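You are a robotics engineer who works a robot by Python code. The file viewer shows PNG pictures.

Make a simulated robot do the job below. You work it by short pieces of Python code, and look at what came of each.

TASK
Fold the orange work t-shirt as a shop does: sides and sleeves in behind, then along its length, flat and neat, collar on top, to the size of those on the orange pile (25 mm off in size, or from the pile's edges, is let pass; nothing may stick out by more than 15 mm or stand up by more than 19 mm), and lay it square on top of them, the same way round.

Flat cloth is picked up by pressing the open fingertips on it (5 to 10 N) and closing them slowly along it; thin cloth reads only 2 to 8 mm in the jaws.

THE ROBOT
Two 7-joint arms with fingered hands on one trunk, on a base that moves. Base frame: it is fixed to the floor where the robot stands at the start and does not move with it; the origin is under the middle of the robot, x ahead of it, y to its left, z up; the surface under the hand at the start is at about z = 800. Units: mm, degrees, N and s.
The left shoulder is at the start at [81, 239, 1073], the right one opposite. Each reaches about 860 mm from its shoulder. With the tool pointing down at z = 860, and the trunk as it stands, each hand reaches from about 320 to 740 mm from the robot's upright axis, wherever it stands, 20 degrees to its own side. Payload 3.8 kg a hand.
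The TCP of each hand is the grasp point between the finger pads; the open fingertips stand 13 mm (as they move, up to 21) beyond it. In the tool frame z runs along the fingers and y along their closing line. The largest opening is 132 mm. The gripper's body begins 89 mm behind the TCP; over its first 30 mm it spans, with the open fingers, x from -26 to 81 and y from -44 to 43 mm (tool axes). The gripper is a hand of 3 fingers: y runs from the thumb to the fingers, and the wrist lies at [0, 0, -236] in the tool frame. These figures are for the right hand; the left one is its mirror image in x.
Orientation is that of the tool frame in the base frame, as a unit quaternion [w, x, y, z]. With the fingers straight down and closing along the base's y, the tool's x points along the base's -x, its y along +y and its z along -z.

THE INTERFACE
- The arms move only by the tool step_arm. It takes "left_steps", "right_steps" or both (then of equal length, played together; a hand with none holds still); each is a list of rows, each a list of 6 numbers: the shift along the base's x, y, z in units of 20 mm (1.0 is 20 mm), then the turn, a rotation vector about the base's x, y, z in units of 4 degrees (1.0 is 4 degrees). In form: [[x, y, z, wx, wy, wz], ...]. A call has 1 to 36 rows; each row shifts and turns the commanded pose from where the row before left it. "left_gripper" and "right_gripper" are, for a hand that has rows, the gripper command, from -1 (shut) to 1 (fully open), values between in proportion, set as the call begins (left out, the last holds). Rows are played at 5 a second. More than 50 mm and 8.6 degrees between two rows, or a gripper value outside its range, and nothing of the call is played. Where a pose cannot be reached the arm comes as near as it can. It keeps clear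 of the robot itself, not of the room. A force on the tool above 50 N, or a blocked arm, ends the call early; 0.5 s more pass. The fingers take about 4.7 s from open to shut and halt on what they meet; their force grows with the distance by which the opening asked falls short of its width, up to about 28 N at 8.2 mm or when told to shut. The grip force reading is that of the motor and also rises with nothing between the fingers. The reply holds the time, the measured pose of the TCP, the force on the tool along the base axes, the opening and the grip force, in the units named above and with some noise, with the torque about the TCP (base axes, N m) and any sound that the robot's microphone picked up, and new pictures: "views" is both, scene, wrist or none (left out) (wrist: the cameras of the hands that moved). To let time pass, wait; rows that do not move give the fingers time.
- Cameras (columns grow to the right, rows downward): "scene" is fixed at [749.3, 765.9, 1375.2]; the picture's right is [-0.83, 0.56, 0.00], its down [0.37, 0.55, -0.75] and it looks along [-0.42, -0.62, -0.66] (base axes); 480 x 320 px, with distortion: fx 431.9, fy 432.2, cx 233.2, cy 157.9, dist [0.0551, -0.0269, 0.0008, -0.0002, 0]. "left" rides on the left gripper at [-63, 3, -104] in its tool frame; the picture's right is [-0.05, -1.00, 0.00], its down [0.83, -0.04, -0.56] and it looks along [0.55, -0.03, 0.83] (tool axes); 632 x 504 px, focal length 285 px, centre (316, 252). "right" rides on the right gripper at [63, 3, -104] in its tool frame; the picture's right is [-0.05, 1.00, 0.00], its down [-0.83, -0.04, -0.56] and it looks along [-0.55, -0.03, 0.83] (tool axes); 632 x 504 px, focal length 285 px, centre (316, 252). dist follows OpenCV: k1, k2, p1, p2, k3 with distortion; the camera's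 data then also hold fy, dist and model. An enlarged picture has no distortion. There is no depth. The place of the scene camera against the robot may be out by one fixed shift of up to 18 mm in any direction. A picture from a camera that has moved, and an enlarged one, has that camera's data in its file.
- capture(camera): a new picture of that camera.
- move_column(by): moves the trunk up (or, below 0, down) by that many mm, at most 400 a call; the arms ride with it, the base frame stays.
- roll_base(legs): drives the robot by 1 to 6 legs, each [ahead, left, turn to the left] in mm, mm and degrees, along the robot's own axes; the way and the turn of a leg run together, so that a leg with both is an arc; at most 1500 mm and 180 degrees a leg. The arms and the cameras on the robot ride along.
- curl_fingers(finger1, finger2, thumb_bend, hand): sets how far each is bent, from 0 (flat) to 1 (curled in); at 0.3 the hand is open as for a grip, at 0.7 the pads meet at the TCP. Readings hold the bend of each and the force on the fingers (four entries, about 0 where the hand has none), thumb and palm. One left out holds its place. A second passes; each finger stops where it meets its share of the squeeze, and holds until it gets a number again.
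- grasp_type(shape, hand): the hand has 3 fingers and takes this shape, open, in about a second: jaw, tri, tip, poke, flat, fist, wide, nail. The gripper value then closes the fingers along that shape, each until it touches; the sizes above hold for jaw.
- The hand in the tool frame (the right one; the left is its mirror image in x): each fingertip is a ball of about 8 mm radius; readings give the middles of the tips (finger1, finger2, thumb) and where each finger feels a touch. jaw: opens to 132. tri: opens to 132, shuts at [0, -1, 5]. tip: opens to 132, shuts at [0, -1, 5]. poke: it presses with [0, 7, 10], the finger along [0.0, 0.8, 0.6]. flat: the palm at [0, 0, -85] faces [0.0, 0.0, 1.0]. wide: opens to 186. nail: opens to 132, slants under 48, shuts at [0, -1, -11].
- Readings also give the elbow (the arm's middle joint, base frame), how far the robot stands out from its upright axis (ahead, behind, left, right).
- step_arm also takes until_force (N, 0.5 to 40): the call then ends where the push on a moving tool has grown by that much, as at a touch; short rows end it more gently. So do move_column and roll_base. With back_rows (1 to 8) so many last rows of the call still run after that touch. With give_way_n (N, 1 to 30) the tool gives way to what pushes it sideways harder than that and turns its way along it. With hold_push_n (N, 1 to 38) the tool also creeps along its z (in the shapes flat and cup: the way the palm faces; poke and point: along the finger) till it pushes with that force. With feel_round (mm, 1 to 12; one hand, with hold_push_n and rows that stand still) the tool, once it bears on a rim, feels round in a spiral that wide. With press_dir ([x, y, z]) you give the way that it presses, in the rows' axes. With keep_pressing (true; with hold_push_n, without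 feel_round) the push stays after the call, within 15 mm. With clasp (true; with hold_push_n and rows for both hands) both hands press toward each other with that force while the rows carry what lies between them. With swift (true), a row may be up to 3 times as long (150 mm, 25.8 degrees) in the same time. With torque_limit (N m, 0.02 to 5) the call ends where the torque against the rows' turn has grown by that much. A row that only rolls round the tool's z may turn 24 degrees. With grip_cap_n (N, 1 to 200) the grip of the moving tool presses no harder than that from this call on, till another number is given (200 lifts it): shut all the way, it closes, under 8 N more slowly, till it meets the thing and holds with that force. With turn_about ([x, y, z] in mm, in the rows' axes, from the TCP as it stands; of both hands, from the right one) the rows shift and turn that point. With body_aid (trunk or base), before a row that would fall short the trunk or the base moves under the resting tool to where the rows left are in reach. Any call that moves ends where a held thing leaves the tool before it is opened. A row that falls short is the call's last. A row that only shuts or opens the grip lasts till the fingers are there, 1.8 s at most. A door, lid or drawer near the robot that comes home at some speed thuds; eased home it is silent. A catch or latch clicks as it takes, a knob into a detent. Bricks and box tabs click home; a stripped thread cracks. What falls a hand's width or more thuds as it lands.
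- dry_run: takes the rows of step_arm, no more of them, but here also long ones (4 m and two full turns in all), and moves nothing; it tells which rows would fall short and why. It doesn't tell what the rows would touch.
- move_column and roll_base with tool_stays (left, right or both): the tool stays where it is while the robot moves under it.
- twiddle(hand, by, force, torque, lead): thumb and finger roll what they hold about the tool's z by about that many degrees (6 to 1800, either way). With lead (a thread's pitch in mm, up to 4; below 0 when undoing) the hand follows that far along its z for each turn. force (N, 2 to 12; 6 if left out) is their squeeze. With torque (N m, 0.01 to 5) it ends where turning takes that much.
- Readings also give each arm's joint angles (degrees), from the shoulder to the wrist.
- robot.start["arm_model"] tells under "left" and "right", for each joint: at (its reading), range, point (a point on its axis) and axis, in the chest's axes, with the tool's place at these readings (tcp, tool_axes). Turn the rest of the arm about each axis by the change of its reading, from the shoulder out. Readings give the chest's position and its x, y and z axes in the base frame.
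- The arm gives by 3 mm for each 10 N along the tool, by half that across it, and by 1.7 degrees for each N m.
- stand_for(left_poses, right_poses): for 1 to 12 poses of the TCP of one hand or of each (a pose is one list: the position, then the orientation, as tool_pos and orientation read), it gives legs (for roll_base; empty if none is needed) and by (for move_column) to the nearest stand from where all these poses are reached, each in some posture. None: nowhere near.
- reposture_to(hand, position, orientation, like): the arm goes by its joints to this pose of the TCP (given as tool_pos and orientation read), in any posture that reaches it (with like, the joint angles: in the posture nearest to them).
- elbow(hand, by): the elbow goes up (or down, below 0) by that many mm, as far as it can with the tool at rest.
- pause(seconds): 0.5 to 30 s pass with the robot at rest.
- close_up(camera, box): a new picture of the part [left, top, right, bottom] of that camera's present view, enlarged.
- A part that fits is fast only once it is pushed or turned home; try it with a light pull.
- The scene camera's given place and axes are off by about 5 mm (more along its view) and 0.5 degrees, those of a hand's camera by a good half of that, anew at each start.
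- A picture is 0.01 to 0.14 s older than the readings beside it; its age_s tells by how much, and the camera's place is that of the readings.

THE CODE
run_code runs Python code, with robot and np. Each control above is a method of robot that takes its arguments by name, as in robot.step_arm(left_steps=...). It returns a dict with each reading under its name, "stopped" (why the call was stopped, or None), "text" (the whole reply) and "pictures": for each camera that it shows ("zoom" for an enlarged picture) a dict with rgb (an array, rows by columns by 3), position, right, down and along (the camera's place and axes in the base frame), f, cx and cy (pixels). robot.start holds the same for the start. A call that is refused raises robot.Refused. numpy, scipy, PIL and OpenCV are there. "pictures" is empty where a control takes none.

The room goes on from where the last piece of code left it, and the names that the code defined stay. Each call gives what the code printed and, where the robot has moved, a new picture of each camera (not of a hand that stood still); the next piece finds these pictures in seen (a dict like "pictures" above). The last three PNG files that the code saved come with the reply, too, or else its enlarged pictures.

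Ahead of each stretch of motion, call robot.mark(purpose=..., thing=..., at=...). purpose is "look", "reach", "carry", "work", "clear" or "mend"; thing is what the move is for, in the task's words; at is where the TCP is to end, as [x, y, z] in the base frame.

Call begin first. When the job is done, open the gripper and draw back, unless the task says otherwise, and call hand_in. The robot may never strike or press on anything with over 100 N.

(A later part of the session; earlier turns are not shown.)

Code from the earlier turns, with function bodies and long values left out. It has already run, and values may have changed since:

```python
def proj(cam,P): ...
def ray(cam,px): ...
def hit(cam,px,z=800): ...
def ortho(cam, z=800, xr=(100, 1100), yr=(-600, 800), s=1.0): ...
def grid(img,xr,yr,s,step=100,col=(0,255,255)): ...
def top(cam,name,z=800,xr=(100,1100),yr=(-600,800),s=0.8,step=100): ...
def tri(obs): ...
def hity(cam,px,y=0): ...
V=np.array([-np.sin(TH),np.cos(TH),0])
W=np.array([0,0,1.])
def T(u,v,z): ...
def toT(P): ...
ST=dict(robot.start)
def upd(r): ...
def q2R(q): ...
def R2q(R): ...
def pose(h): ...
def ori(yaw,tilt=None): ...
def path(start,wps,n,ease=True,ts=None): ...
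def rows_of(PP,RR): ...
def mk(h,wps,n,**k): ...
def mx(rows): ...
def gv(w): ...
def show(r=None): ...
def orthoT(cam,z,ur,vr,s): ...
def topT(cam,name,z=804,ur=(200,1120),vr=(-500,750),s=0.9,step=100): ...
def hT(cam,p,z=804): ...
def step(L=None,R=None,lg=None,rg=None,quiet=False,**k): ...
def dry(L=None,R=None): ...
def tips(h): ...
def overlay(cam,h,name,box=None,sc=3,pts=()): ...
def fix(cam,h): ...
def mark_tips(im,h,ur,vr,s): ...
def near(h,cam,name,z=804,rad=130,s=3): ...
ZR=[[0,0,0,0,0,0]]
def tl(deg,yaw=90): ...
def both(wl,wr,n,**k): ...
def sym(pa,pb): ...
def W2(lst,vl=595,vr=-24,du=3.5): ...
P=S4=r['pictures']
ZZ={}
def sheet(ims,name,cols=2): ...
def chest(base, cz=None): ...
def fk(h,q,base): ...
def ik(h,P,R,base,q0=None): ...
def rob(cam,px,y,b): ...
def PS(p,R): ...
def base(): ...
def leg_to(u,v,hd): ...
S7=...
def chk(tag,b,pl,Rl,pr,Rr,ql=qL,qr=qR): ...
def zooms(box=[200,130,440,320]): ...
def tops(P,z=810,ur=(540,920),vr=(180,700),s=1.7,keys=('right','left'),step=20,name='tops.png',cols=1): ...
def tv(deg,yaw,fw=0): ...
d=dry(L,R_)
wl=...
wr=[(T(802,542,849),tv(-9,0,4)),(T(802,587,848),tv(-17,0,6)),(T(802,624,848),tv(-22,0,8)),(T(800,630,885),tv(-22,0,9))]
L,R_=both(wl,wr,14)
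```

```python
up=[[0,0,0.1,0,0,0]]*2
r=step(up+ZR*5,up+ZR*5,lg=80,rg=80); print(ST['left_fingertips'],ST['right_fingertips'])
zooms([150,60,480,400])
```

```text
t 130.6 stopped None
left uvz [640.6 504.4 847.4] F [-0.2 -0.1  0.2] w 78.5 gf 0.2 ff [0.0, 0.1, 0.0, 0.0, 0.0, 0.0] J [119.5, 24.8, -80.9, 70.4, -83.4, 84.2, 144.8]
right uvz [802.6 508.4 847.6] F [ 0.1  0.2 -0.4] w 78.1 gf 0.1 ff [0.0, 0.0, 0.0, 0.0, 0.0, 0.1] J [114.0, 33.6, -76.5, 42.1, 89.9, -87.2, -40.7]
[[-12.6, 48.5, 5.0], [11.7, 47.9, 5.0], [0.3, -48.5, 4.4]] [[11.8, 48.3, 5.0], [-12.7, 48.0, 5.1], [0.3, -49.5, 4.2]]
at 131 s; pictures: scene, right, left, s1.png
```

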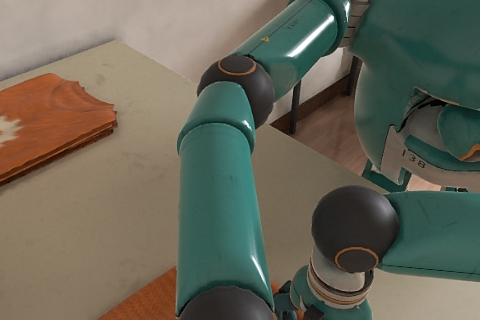

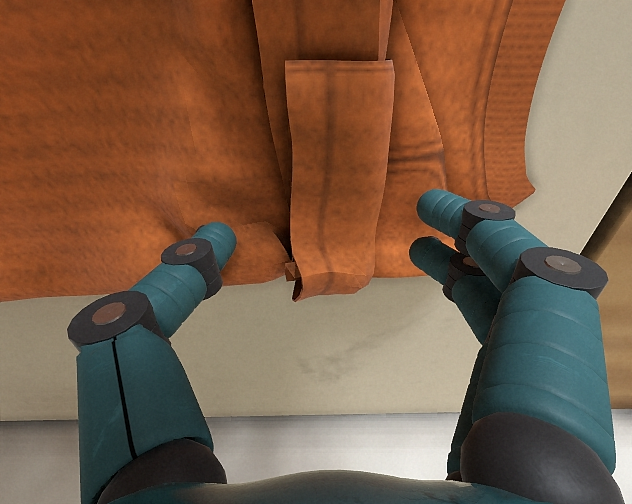

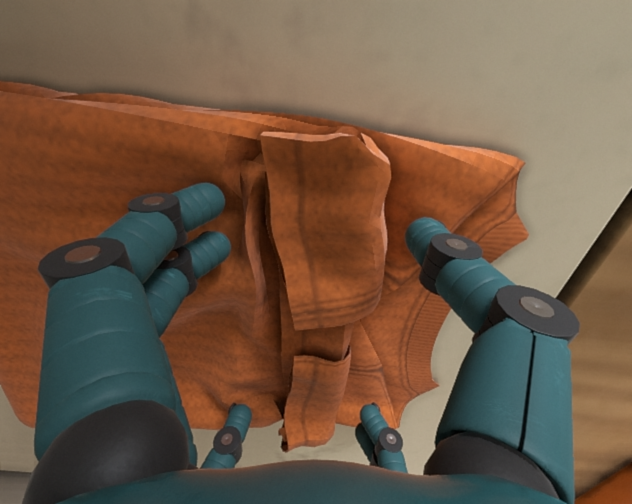

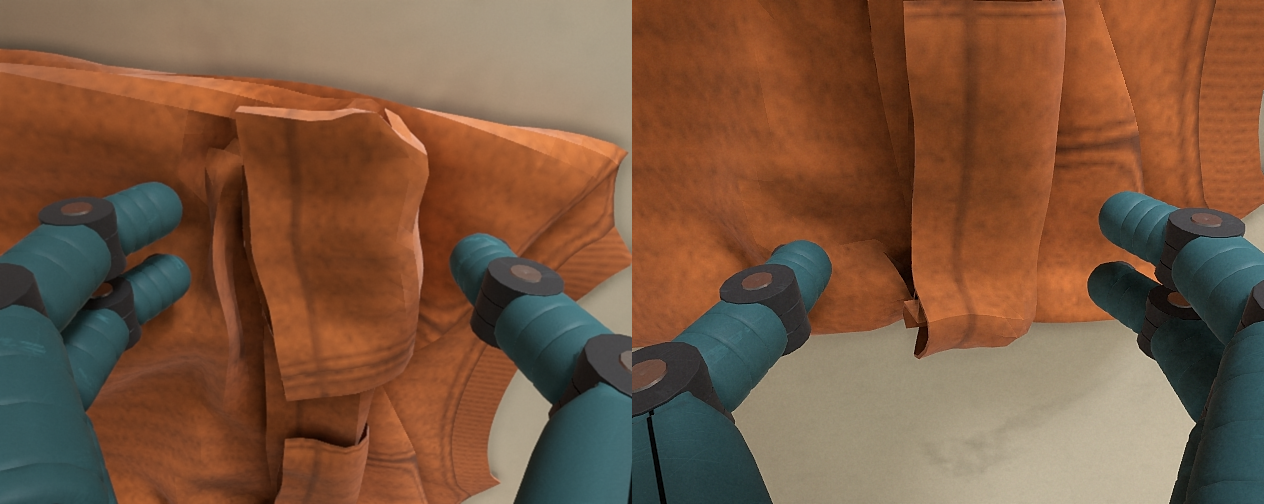

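```python
cr=fix(seen['right'],'right'); cl=seen['left']
for n,o in [('leg edge far flap',[(cr,(286,60)),(cl,(293,355))]),('crest far flap',[(cr,(393,61)),(cl,(349,357))]),('leg far corner',[(cr,(295,301)),(cl,(283,450))]),('collar tip far',[(cr,(535,191)),(cl,(438,386))])]:
    p,e=tri(o); print(n,toT(p).round(),e)
for h in('left','right'): print(h,[toT(t).round() for t in tips(h)])
```

```text
leg edge far flap [738. 496. 835.] [1.9, 1.9]
crest far flap [740. 532. 832.] [1.3, 1.3]
leg far corner [834. 490. 852.] [1.9, 1.9]
collar tip far [801. 616. 811.] [1.4, 1.4]
left [array([628., 456., 844.]), array([653., 456., 844.]), array([641., 553., 841.])]
right [array([791., 557., 842.]), array([815., 556., 843.]), array([803., 459., 843.])]
at 131 s; pictures: none, as the robot has not moved
```

```python
tipL=np.array([0,48.2,5.]); tipR=np.array([0.3,-49.5,4.2])
def at(tip,local,R): return (tip-R.apply(local),R)
wl=[at(T(641,472,835),tipL,tv(-11,180)),at(T(641,510,833),tipL,tv(-17,180)),at(T(641,560,830),tipL,tv(-21,180)),at(T(641,603,829),tipL,tv(-24,180))]
wr=[at(T(803,474,838),tipR,tv(-11,0,4)),at(T(803,510,836),tipR,tv(-18,0,6)),at(T(803,560,833),tipR,tv(-23,0,8)),at(T(803,603,832),tipR,tv(-27,0,10))]
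L,R_=both(wl,wr,18,ts=[0,1,2,3.2,4.2]); d=dry(L,R_); print(mx(L),d)
if 'every row' in d: r=step(L,R_)
```

```text
(np.float64(12.1), np.float64(3.2)) every row is in reach
t 134.9 stopped None
left uvz [641.1 644.5 853.5] F [-0.  -0.7  0.5] w 81.3 gf 0.0 ff [0.0, 0.1, 0.1, 0.1, 0.0, 0.1] J [123.6, 30.1, -92.6, 73.7, -90.8, 96.0, 142.4]
right uvz [800.6 645.4 858.4] F [-0.1 -0.3  0. ] w 79.6 gf 0.2 ff [0.0, 0.0, 0.1, 0.0, 0.0, 0.0] J [110.0, 31.3, -69.6, 47.8, 92.6, -62.7, -35.8]
at 135 s; pictures: scene, right, left
```

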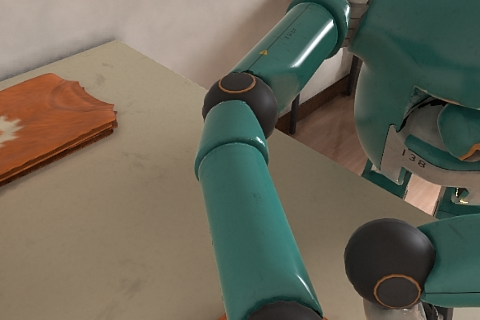

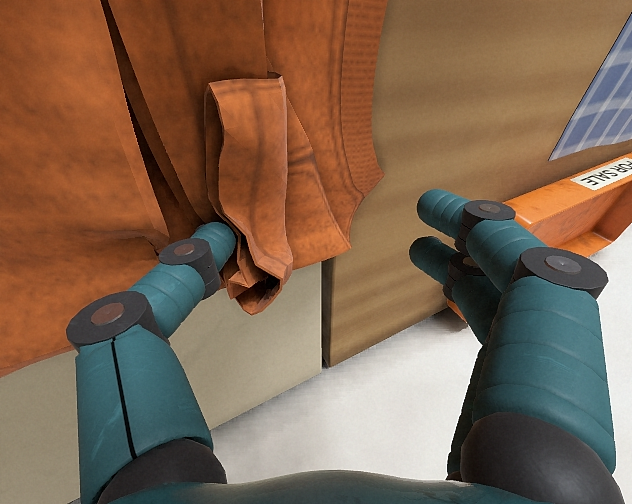

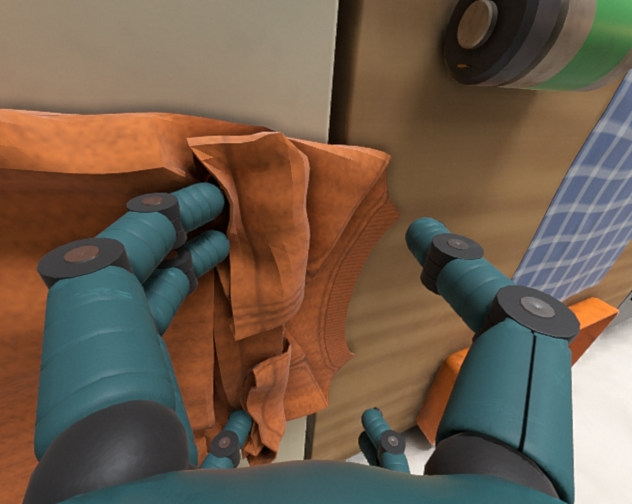

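```python
S10=dict(seen); cr=fix(seen['right'],'right'); cl=seen['left']
for n,o in [('leg edge far flap',[(cr,(208,83)),(cl,(247,368))]),('crest far flap',[(cr,(283,76)),(cl,(289,340))]),('collar tip far',[(cr,(384,173)),(cl,(354,355))]),('far shoulder',[(cr,(352,248)),(cl,(329,405))])]:
    p,e=tri(o); print(n,toT(p).round(),e)
for h in('left','right'): print(h,[toT(t).round() for t in tips(h)])
print('can top',[hT(cl,(477,22),z) for z in (800,850,900)],'near shoulder',hT(cl,(390,155),810))
zooms([100,40,440,470])
tops(S10,z=818,ur=(560,900),vr=(300,800))
```

```text
leg edge far flap [742. 614. 834.] [2.8, 2.8]
crest far flap [745. 645. 821.] [1.6, 1.6]
collar tip far [806. 711. 813.] [0.9, 0.9]
far shoulder [842. 680. 830.] [1.0, 1.0]
left [array([628., 602., 829.]), array([653., 602., 828.]), array([641., 691., 869.])]
right [array([788., 691., 874.]), array([812., 690., 878.]), array([803., 603., 832.])]
can top [array([556., 760., 800.]), array([564., 706., 850.]), array([572., 652., 900.])] near shoulder [622. 710. 810.]
at 136 s; pictures: s1.png, tops.png
```

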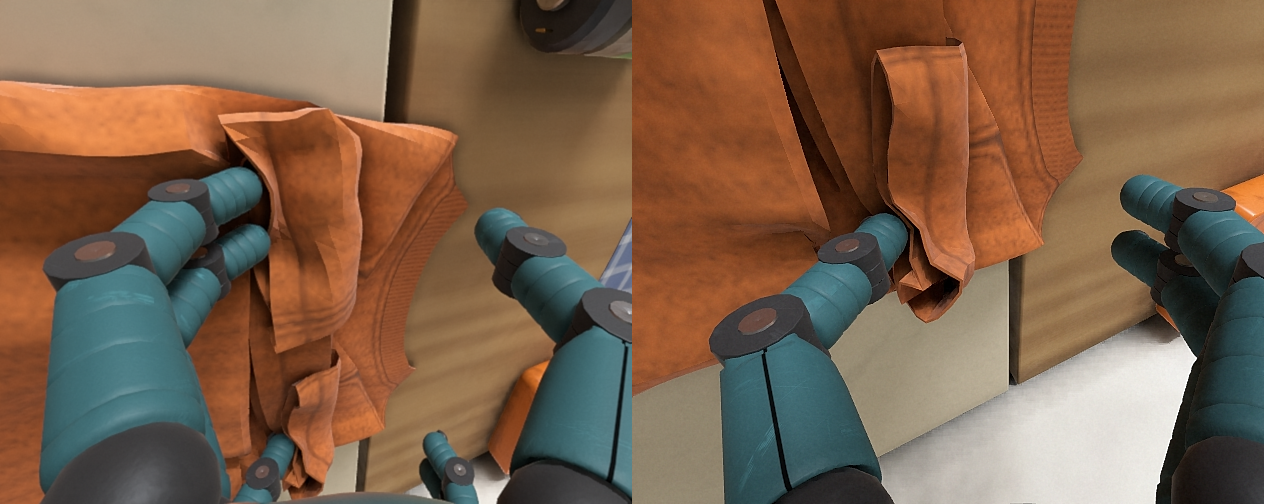

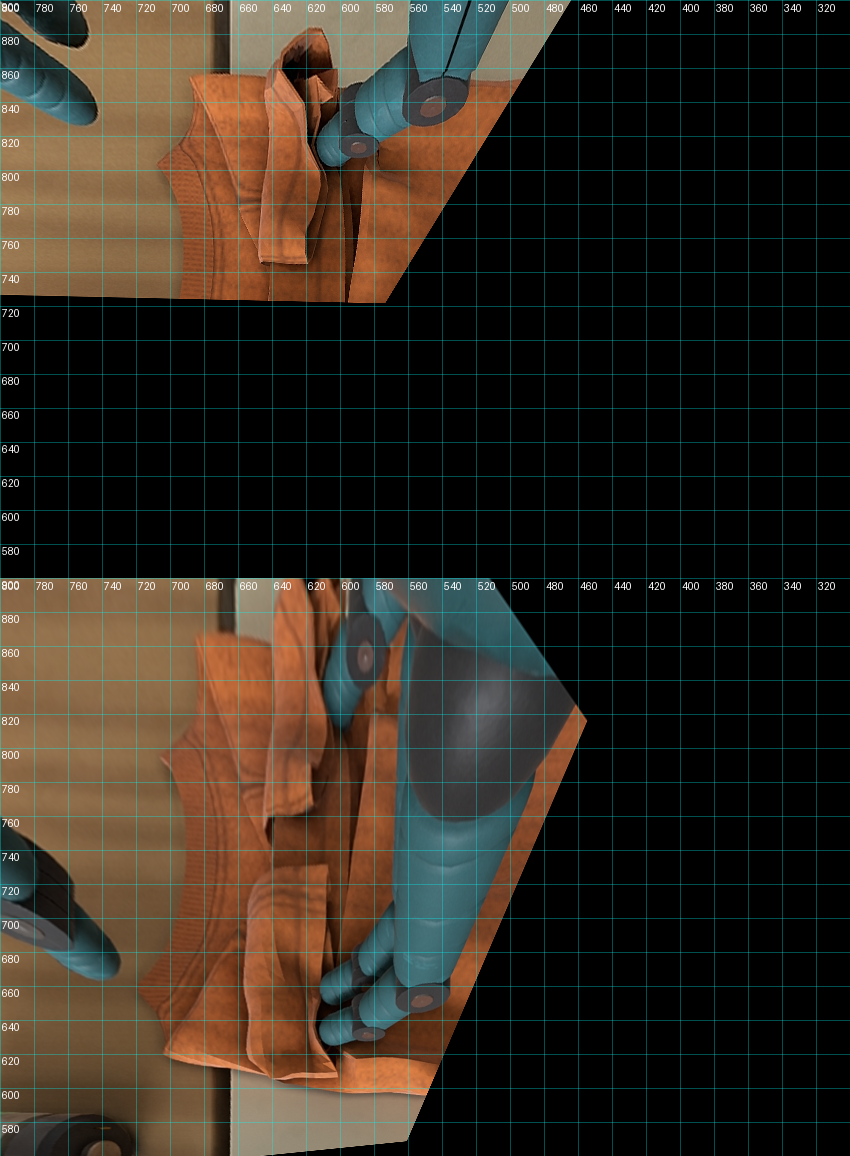

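```python
p,e=tri([(fix(S7['right'],'right'),(412,467)),(cl,(477,22)),(fix(S4['right'],'right'),(340,463))]); print('can end',toT(p).round(),e)
robot.mark(purpose='mend',thing='orange work t-shirt: doubled hem',at=[float(x) for x in T(641,590,960)])
wl=[at(T(641,607,845),tipL,tv(-22,180)),at(T(641,618,872),tipL,tv(-16,180)),(T(645,610,930),tv(-5,180)),(T(650,570,985),tv(0,180))]
wr=[at(T(803,608,848),tipR,tv(-25,0,10)),at(T(803,618,876),tipR,tv(-22,0,10)),(T(800,610,932),tv(-16,0,10)),(T(795,560,985),tv(-8,0,10))]
L,R_=both(wl,wr,14); d=dry(L,R_); print(mx(L),d)
if 'every row' in d:
    r=step(L,R_,views='both'); P=S11=r['pictures']; tops(P,z=820,ur=(560,900),vr=(280,780)); zooms([60,0,520,370])
```

```text
can end [554. 735. 824.] [4.6, 5.8, 5.9]
(np.float64(19.5), np.float64(2.7)) every row is in reach
t 139.0 stopped None
left uvz [649.6 570.1 985.2] F [-0.2  0.1  0.3] w 79.8 gf 0.0 ff [0.1, 0.0, 0.0, 0.1, 0.1, 0.1] J [130.2, 33.0, -77.7, 66.6, -75.8, 97.1, 136.7]
right uvz [794.8 560.  984.7] F [0.  0.2 0. ] w 79.6 gf 0.0 ff [0.0, 0.0, 0.0, 0.0, 0.0, 0.0] J [124.8, 36.6, -73.6, 48.5, 92.1, -88.3, -34.1]
at 139 s; pictures: scene, right, left, tops.png, s1.png
```

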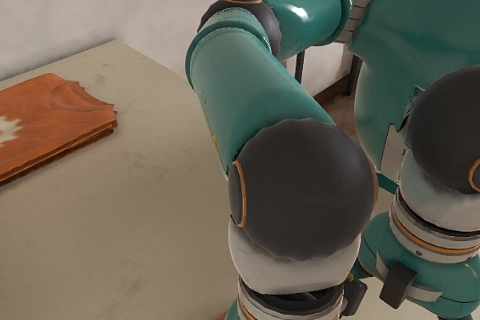

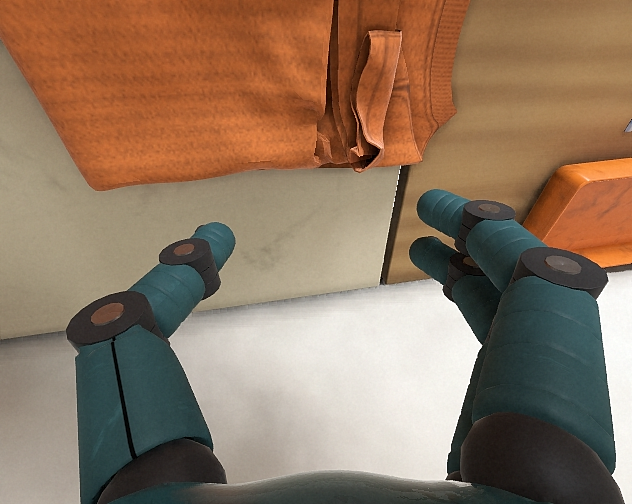

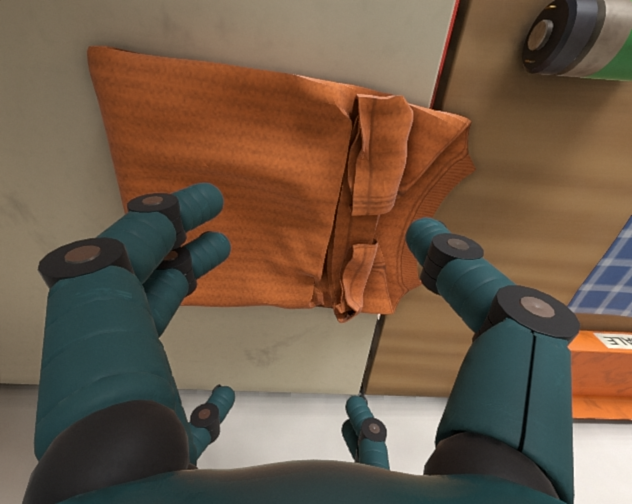

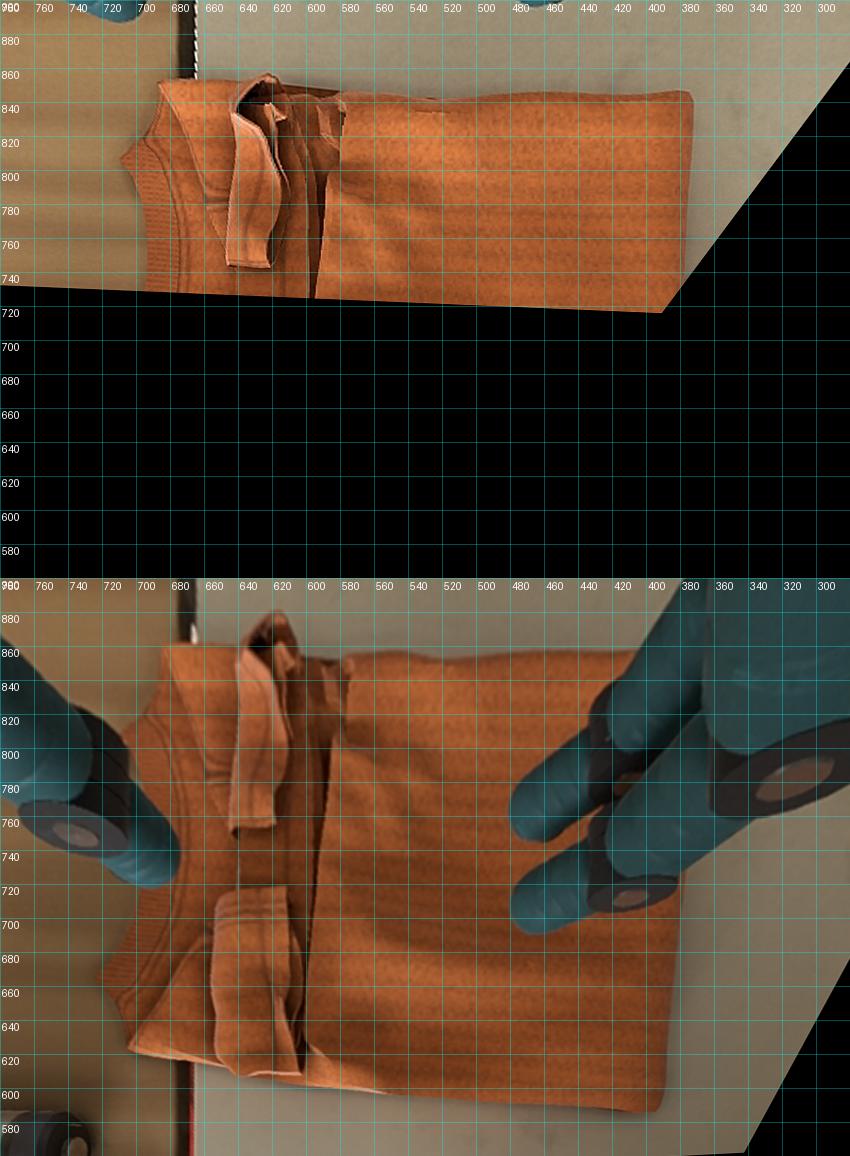

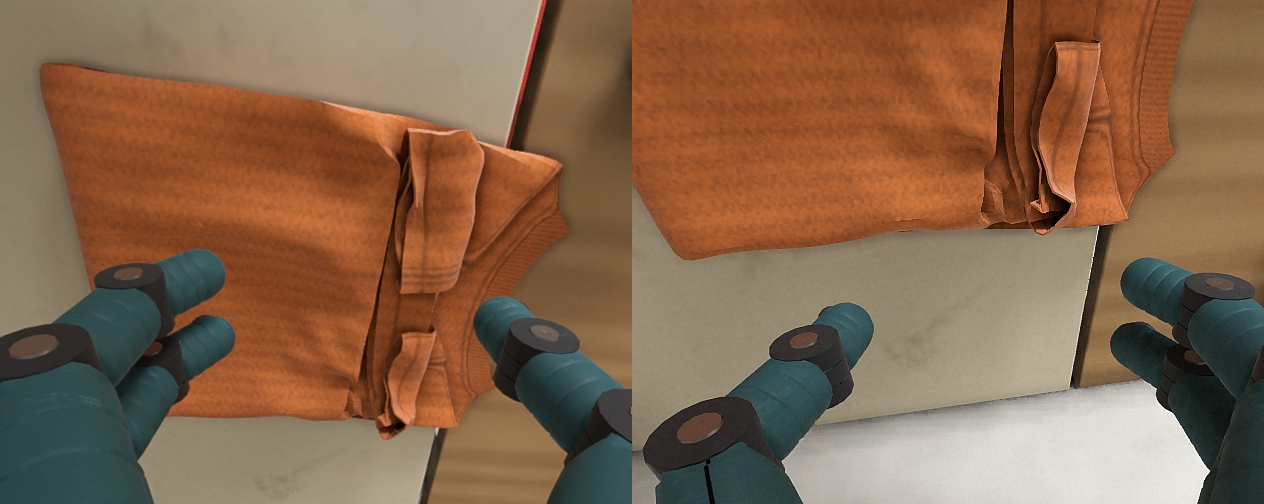

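```python
ZA={}
ZA['ln']=robot.close_up(camera='left',box=[300,70,460,230])['pictures']['zoom']
ZA['lf']=robot.close_up(camera='left',box=[290,200,430,335])['pictures']['zoom']
ZA['rf']=fix(robot.close_up(camera='right',box=[280,10,460,190])['pictures']['zoom'],'right')
sheet([ZA[k]['rgb'] for k in('ln','lf','rf')],'s1.png')
c1=S10['left']; c2=S11['left']
for n,a,b in [('near leg outer corner',(189,137),(358,95)),('near leg inner corner',(235,338),(352,215)),('near shoulder',(390,155),(470,121)),('near collar tip',(400,212),(474,168))]:
    p,e=tri([(c1,a),(c2,b)]); print(n,toT(p).round(),e)
```

```text
near leg outer corner [608. 604. 815.] [1.6, 1.6]
near leg inner corner [712. 608. 834.] [1.8, 1.8]
near shoulder [625. 713. 805.] [1.3, 1.3]
near collar tip [669. 737. 799.] [1.6, 1.6]
at 139 s; pictures: s1.png
```

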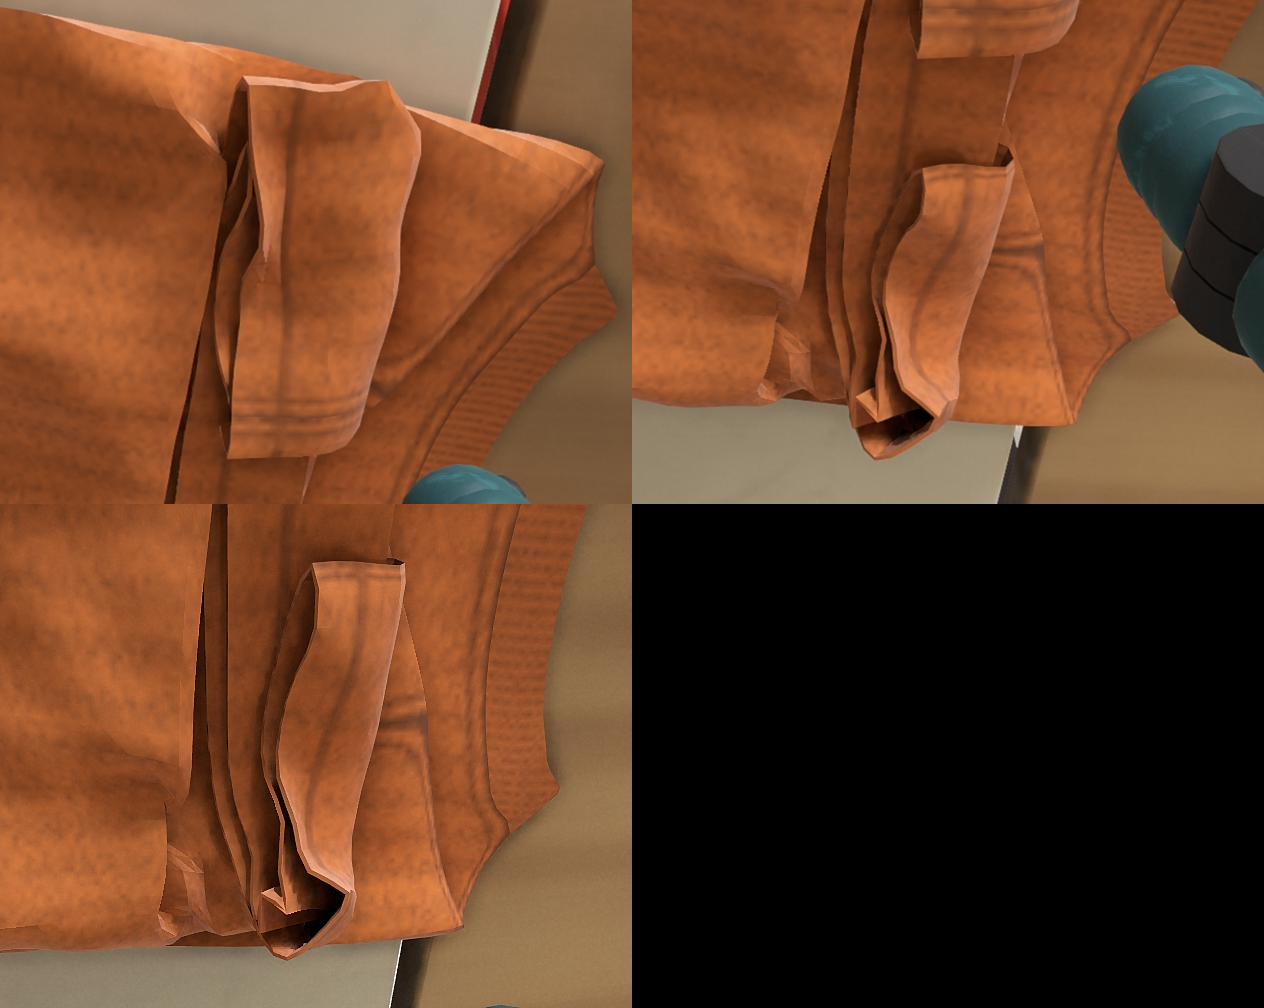

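```python
for n,a,b in [('flap inner corner',(290,168),(315,60)),('crest inner',(382,162),(404,58)),('tri tip',(226,399),(262,388)),('loop far',(246,459),(288,455)),('loop right',(320,418),(353,388)),('edge bend',(268,386),(300,362)),('pleat end',(173,288),(188,288)),('pleat far',(128,392),(160,417)),('far shoulder',(441,422),(461,424)),('body edge',(217,400),(256,420))]:
    p,e=tri([(ZA['lf'],a),(ZA['rf'],b)]); print(n,toT(p).round(),e)
for n,p in [('outer corner',(245,80)),('edge mid',(262,252)),('body edge',(216,310)),('inner corner',(229,457)),('crest outer',(387,82)),('crest',(420,140)),('crest mid',(400,260)),('pleat',(222,155))]:
    print(n,hT(ZA['ln'],p,825),hT(ZA['ln'],p,840))
p,e=tri([(fix(S11['right'],'right'),(95,190)),(S10['right'],(0,376))]) ; print(toT(p).round(),e)
```

```text
flap inner corner [740. 614. 846.] [0.6, 0.6]
crest inner [742. 640. 837.] [0.3, 0.3]
tri tip [812. 601. 861.] [0.2, 0.2]
loop far [830. 609. 868.] [0.1, 0.1]
loop right [813. 628. 866.] [1.1, 1.1]
edge bend [806. 613. 861.] [0.5, 0.5]
pleat end [792. 585. 834.] [0.2, 0.2]
pleat far [824. 573. 847.] [0.7, 0.7]
far shoulder [843. 678. 838.] [0.1, 0.1]
body edge [829. 603. 846.] [1.8, 1.8]
outer corner [609. 603. 825.] [607. 601. 840.]
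edge mid [652. 614. 825.] [648. 611. 840.]
body edge [669. 602. 825.] [664. 600. 840.]
inner corner [717. 612. 825.] [709. 610. 840.]
crest outer [607. 640. 825.] [606. 636. 840.]
crest [620. 652. 825.] [619. 647. 840.]
crest mid [652. 654. 825.] [648. 649. 840.]
pleat [627. 599. 825.] [625. 597. 840.]
[842. 447. 838.] [53.4, 53.4]
at 139 s; pictures: none, as the robot has not moved
```

```python
for n,b,z in [('tri',(262,388),861),('loop far',(288,455),868),('loop right',(353,388),866)]: print(n,hT(ZA['rf'],b,z))
robot.mark(purpose='mend',thing='orange work t-shirt: take the hem by its edge',at=[float(x) for x in T(650,640,855)])
tipL=np.array([0,31,5.]); mid=np.array([0,0,5.])
RL=tv(-25,180); RR=tv(-12,0,13)
wl=[at(T(651,580,900),tipL,tv(-18,180)),at(T(651,590,842),tipL,RL)]
wr=[at(T(806,600,930),mid,tv(-11,0,12)),at(T(817,614,880),mid,RR)]
L,R_=both(wl,wr,12); d=dry(L,R_); print(mx(L),d)
if 'every row' in d:
    r=step(L,R_,lg=44,rg=46); zooms([150,60,480,400])
    for h in('left','right'): print(h,[toT(t).round() for t in tips(h)])
```

```text
tri [812. 602. 861.]
loop far [830. 609. 868.]
loop right [812. 627. 866.]
(np.float64(14.0), np.float64(2.9)) left hand would fall short: row 8, 9 (row 8: the arm would meet the other arm; short by 14.0 mm and 2.0 degrees; another posture of the arm reaches the last pose; with body_aid the robot looks for a place from which the rows are in reach)
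right hand would fall short: row 8 (row 8: the arm would meet the other arm; short by 12.0 mm and 0.0 degrees; another posture of the arm reaches the last pose; with body_aid the robot looks for a place from which the rows are in reach)
at 139 s; pictures: scene
```

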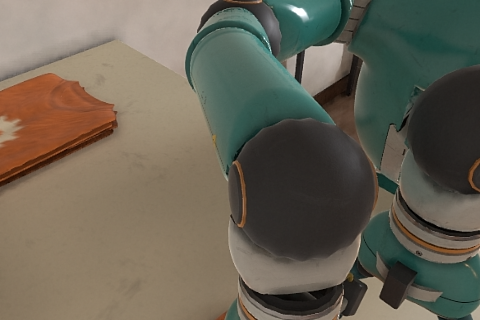

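```python
for tL,tR,fR in [(-14,-16,9),(-10,-16,9),(-6,-18,8)]:
    RL=tv(tL,180); RR=tv(tR,0,fR)
    wl=[at(T(649,580,905),tipL,tv(tL*0.6,180)),at(T(650,590,842),tipL,RL)]
    wr=[at(T(810,600,935),mid,tv(tR,0,fR+1)),at(T(817,614,880),mid,RR)]
    L,R_=both(wl,wr,12); d=dry(L,R_); print((tL,tR,fR),mx(L),d[:300])
    if 'every row' in d: break
if 'every row' in d:
    r=step(L,R_,lg=44,rg=46); zooms([150,60,480,400])
    for h in('left','right'): print(h,[toT(t).round() for t in tips(h)])
```

```text
(-14, -16, 9) (np.float64(14.6), np.float64(1.4)) every row is in reach
t 141.8 stopped None
left uvz [650.3 618.3 853.1] F [-0.3  0.1  0. ] w 43.0 gf 0.1 ff [0.1, 0.0, 0.1, 0.0, 0.0, 0.0] J [121.6, 31.4, -87.8, 72.3, -87.9, 91.3, 140.0]
right uvz [816.4 612.6 885. ] F [ 0.4 -0.1  0.2] w 47.2 gf 0.1 ff [0.0, 0.1, 0.1, 0.0, 0.0, 0.0] J [116.4, 25.3, -70.0, 32.0, 90.7, -75.9, -42.3]
left [array([638., 591., 841.]), array([662., 592., 841.]), array([650., 650., 857.])]
right [array([804., 643., 886.]), array([829., 643., 890.]), array([817., 582., 873.])]
at 142 s; pictures: scene, right, left, s1.png
```

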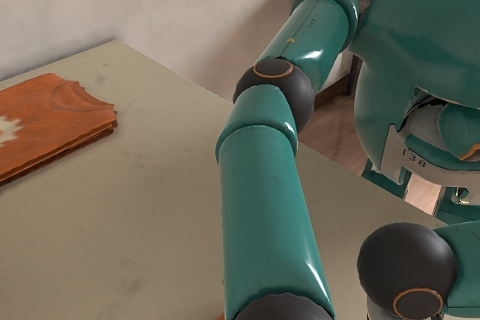

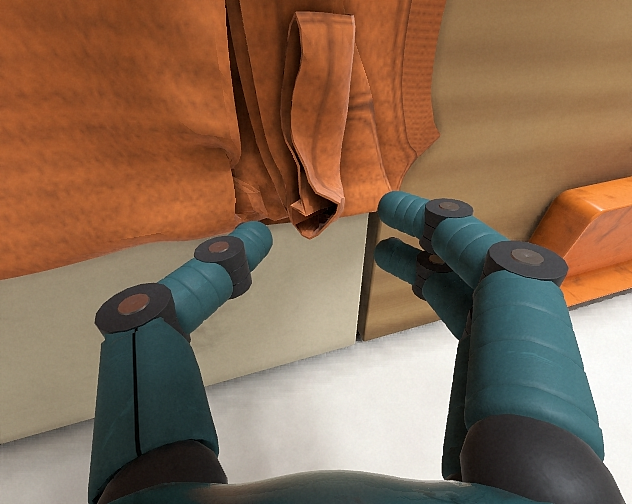

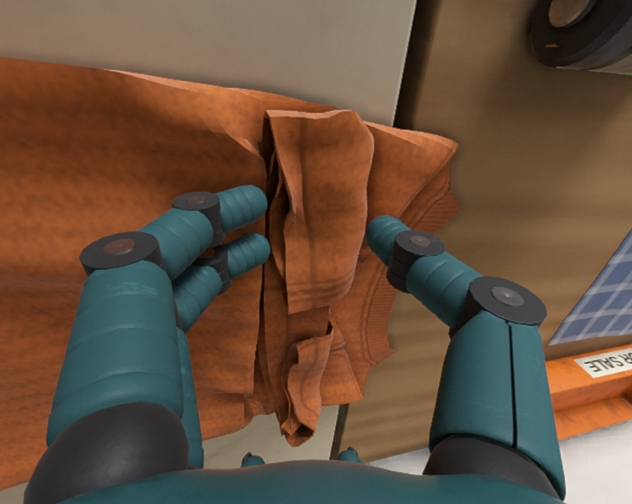

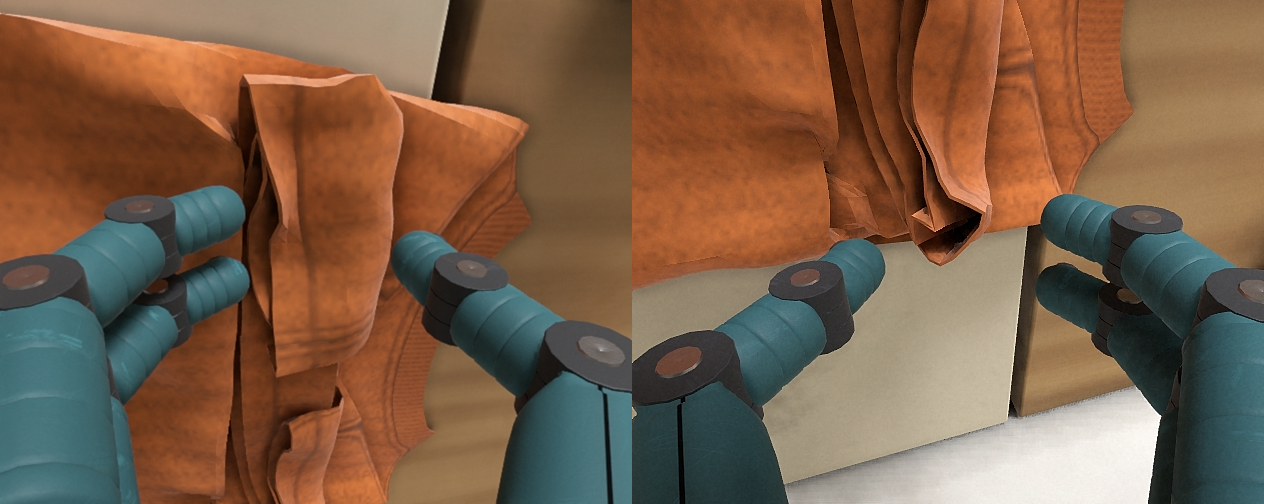

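```python
for n,a,b in [('outer corner',(245,80),(242,78)),('edge mid',(262,252),(284,228)),('inner corner',(229,457),(275,376)),('crest outer',(387,82),(373,75)),('crest',(420,125),(402,112)),('pleat',(222,155),(236,141)),('near shoulder',(602,160),(527,122)),('collar tip',(615,312),(531,222))]:
    p,e=tri([(ZA['ln'],a),(ZZ['left'],b)]); print(n,toT(p).round(),e)
cr=fix(ZZ['right'],'right')
for n,a,b in [('tri',(262,388),(281,211)),('loop far',(288,455),(306,264)),('loop right',(353,388),(358,206))]:
    p,e=tri([(ZA['rf'],a),(cr,b)]); print(n,toT(p).round(),e)
```

```text
outer corner [608. 603. 821.] [1.5, 1.5]
edge mid [650. 613. 829.] [0.3, 0.3]
inner corner [710. 609. 838.] [1.2, 1.2]
crest outer [608. 646. 805.] [0.8, 0.8]
crest [618. 655. 813.] [0.4, 0.4]
pleat [629. 601. 806.] [1.1, 1.1]
near shoulder [625. 716. 800.] [1.1, 1.1]
collar tip [671. 737. 798.] [0.4, 0.4]
tri [820. 606. 844.] [0.0, 0.0]
loop far [835. 611. 858.] [0.4, 0.4]
loop right [821. 634. 849.] [0.2, 0.2]
at 142 s; pictures: none, as the robot has not moved
```

```python
wl=[at(T(650,594,828),tipL,RL),at(T(650,612,827),tipL,RL),at(T(650,622,836),tipL,RL)]
wr=[at(T(819,616,860),mid,RR),at(T(820,618,850),mid,RR),at(T(820,619,846),mid,RR)]
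L,R_=both(wl,wr,10,ts=[0,1,2,3]); d=dry(L,R_); print(mx(L),d)
if 'every row' in d:
    r=step(L,R_); zooms([150,60,480,400])
    for h in('left','right'): print(h,[toT(t).round() for t in tips(h)])
```

```text
(np.float64(7.9), np.float64(0.2)) every row is in reach
t 144.1 stopped None
left uvz [649.4 651.  849.6] F [-0.1 -0.1  0.2] w 43.0 gf 0.1 ff [0.1, 0.0, 0.0, 0.0, 0.1, 0.0] J [120.6, 35.3, -88.5, 74.5, -88.9, 90.8, 138.2]
right uvz [818.8 617.7 851.1] F [0.2 0.2 0.1] w 47.2 gf 0.1 ff [0.1, 0.0, 0.0, 0.1, 0.1, 0.1] J [113.8, 22.8, -69.6, 28.9, 89.5, -72.6, -44.6]
left [array([637., 624., 837.]), array([661., 623., 837.]), array([649., 683., 854.])]
right [array([807., 648., 852.]), array([831., 648., 856.]), array([820., 588., 839.])]
at 144 s; pictures: scene, right, left, s1.png
```

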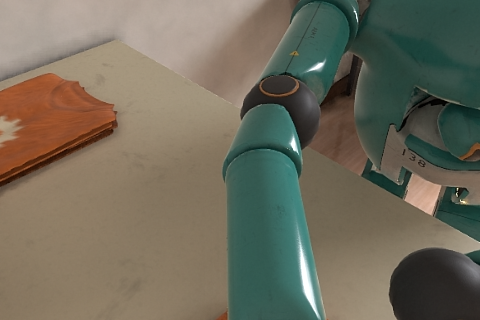

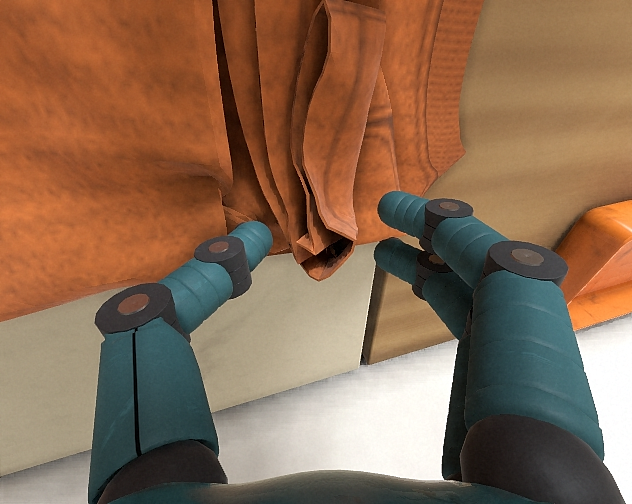

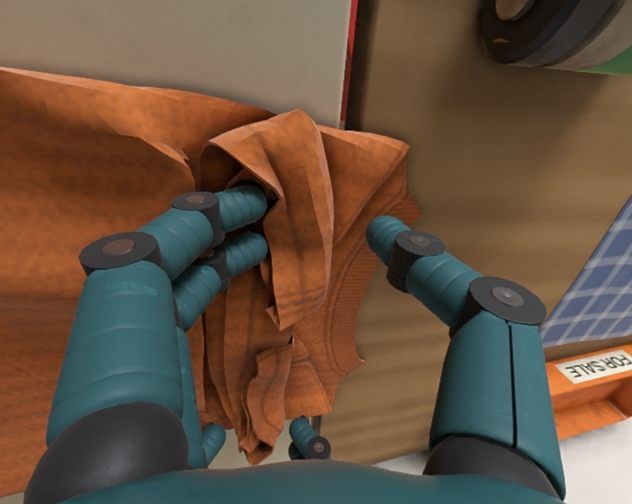

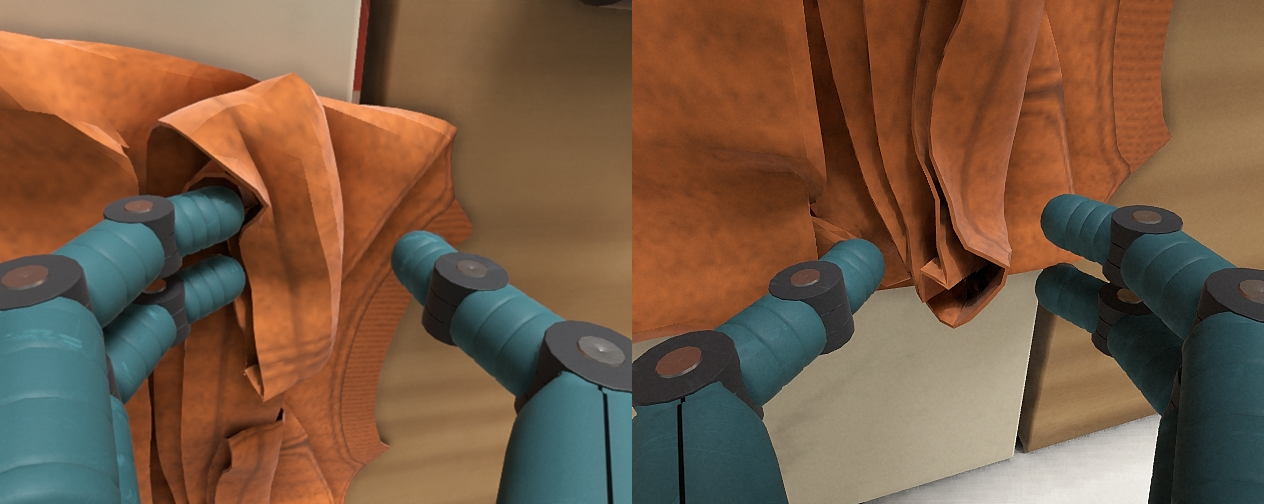

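```python
back=[[*map(float,(-V*2-W*0.4)/20),0,0,0]]*4
r=step(back+ZR*5,ZR*9,lg=0,rg=0); zooms([150,60,480,400]); print(ST['left_fingertips'],ST['right_fingertips'])
```

```text
t 146.4 stopped None
left uvz [649.9 642.9 847.7] F [-0.1  0.2  0.3] w 0.0 gf 25.8 ff [0.0, 0.1, 0.0, 0.0, 0.0, 0.0] J [120.6, 34.1, -88.4, 73.9, -88.9, 90.8, 138.8]
right uvz [819.  617.6 851.1] F [0.2 0.2 0.2] w 0.0 gf 10.0 ff [0.1, 0.1, 0.1, 0.1, 0.0, 0.0] J [113.8, 22.8, -69.6, 28.9, 89.5, -72.6, -44.6]
[[-12.1, 7.2, 6.4], [12.6, 2.6, 5.7], [0.4, -4.7, 6.1]] [[11.0, 6.1, 7.1], [-11.4, 5.8, 7.1], [-0.2, -12.1, 6.2]]
at 147 s; pictures: scene, right, left, s1.png
```

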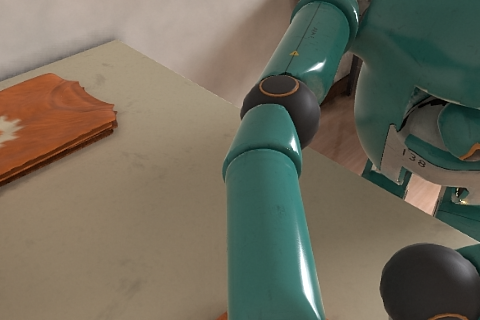

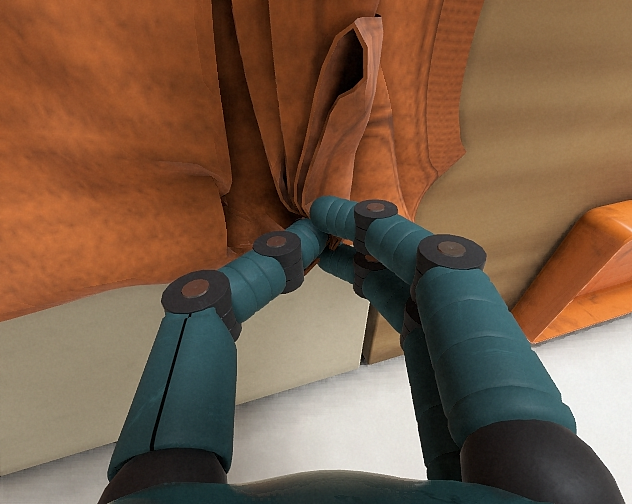

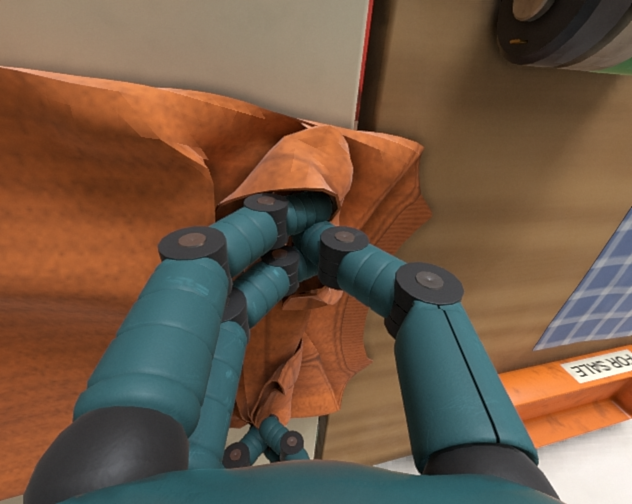

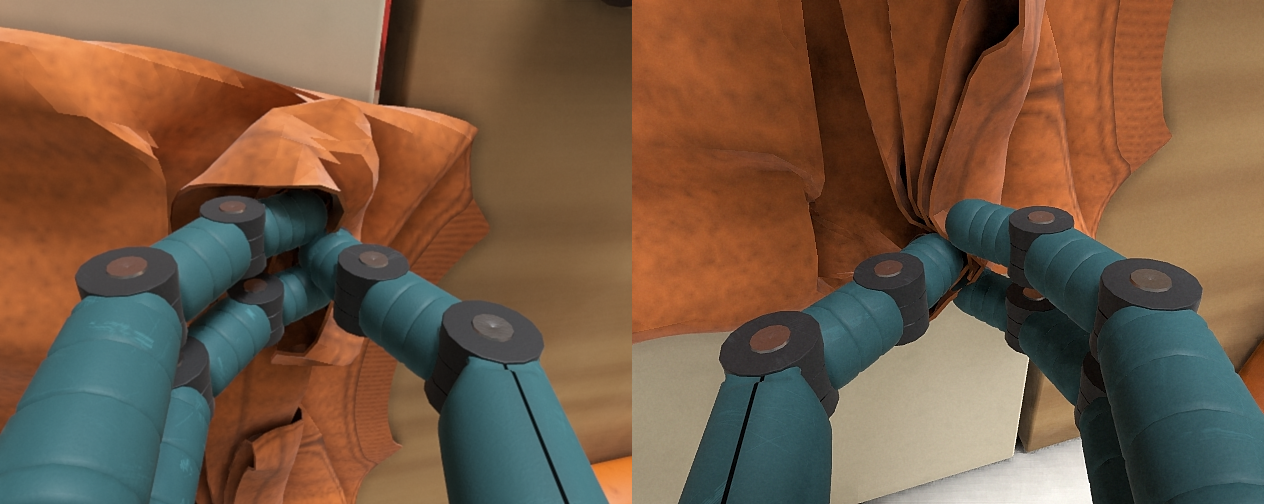

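```python
pl,Rl=pose('left'); pr,Rr=pose('right')
L,R_=both([(pl+T(-4,-6,50),tv(-8,180))],[(pr+T(0,8,48),tv(-14,0,11))],6); d=dry(L,R_); print(d)
if 'every row' in d:
    r=step(L,R_); zooms([150,60,480,400]); print(ST['left_fingertips'],ST['right_fingertips'])
```

```text
every row is in reach
t 152.3 stopped None
left uvz [645.3 637.1 896.4] F [-0.1 -0.1  0.2] w 0.0 gf 27.6 ff [0.0, 0.1, 0.1, 0.0, 0.1, 0.0] J [123.0, 38.1, -83.8, 75.4, -83.8, 92.8, 137.2]
right uvz [818.3 626.3 898.7] F [-0.1 -0.1 -0.4] w 0.0 gf 28.3 ff [0.2, 0.0, 0.1, 0.1, 0.1, 0.0] J [118.9, 20.9, -69.2, 25.6, 88.0, -76.7, -44.0]
[[-12.3, 2.1, 3.0], [12.1, -2.6, 4.0], [-0.6, 1.9, 2.1]] [[12.9, 2.4, 4.1], [-11.5, 2.6, 7.1], [-0.2, -6.9, 4.6]]
at 152 s; pictures: scene, right, left, s1.png
```

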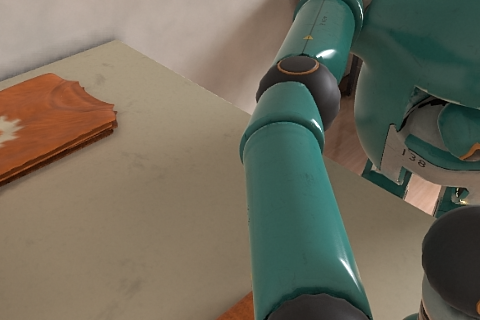

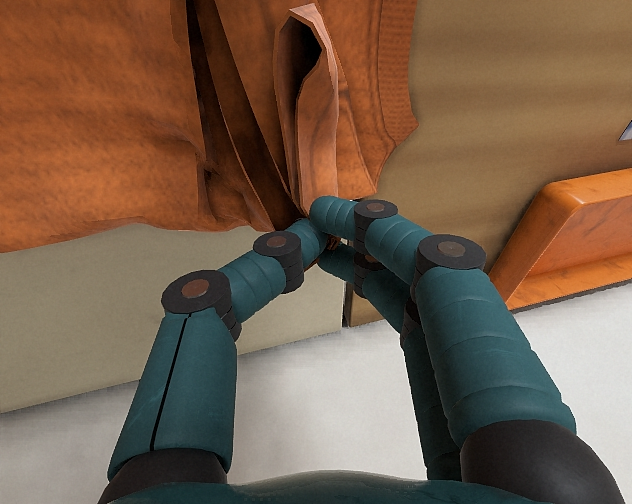

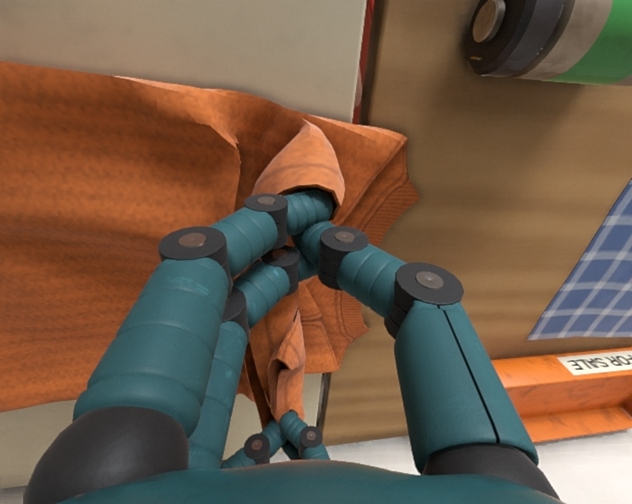

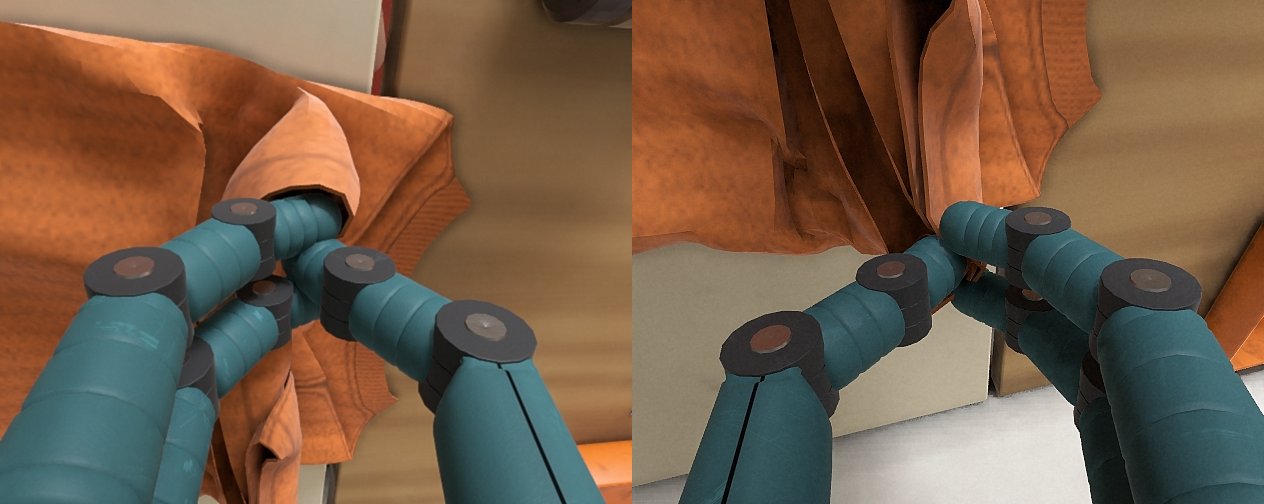

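```python
robot.mark(purpose='mend',thing='orange work t-shirt: lay the hem half anew',at=[float(x) for x in T(622,380,1125)])
wl=[(T(634,580,1010),tv(3,180,3)),(T(627,490,1095),tv(16,180,10)),(T(622,410,1128),tv(26,180,15)),(T(620,365,1122),tv(30,180,16))]
wr=[(T(818,570,1010),tv(-9,0,14)),(T(815,480,1095),tv(0,0,18)),(T(812,400,1128),tv(6,0,21)),(T(810,355,1122),tv(9,0,21))]
L,R_=both(wl,wr,18); d=dry(L,R_); print(mx(L),d)
if 'every row' in d:
    r=step(L,R_,views='both'); P=S12=r['pictures']; tops(P,z=812,ur=(540,900),vr=(260,780))
```

```text
(np.float64(27.9), np.float64(3.3)) every row is in reach
t 156.5 stopped None
left uvz [ 620.5  364.9 1122.7] F [ 0.3 -0.1  0.8] w 0.0 gf 28.4 ff [0.1, 0.1, 0.0, 0.0, 0.0, 0.0] J [137.1, 28.5, -63.7, 75.5, -74.3, 74.2, 156.8]
right uvz [ 810.3  354.6 1122. ] F [-0.   0.5 -0.4] w 0.0 gf 28.4 ff [0.0, 0.0, 0.0, 0.1, 0.0, 0.0] J [136.9, 59.9, -79.6, 65.6, 85.3, -103.6, -41.7]
at 157 s; pictures: scene, right, left, tops.png
```

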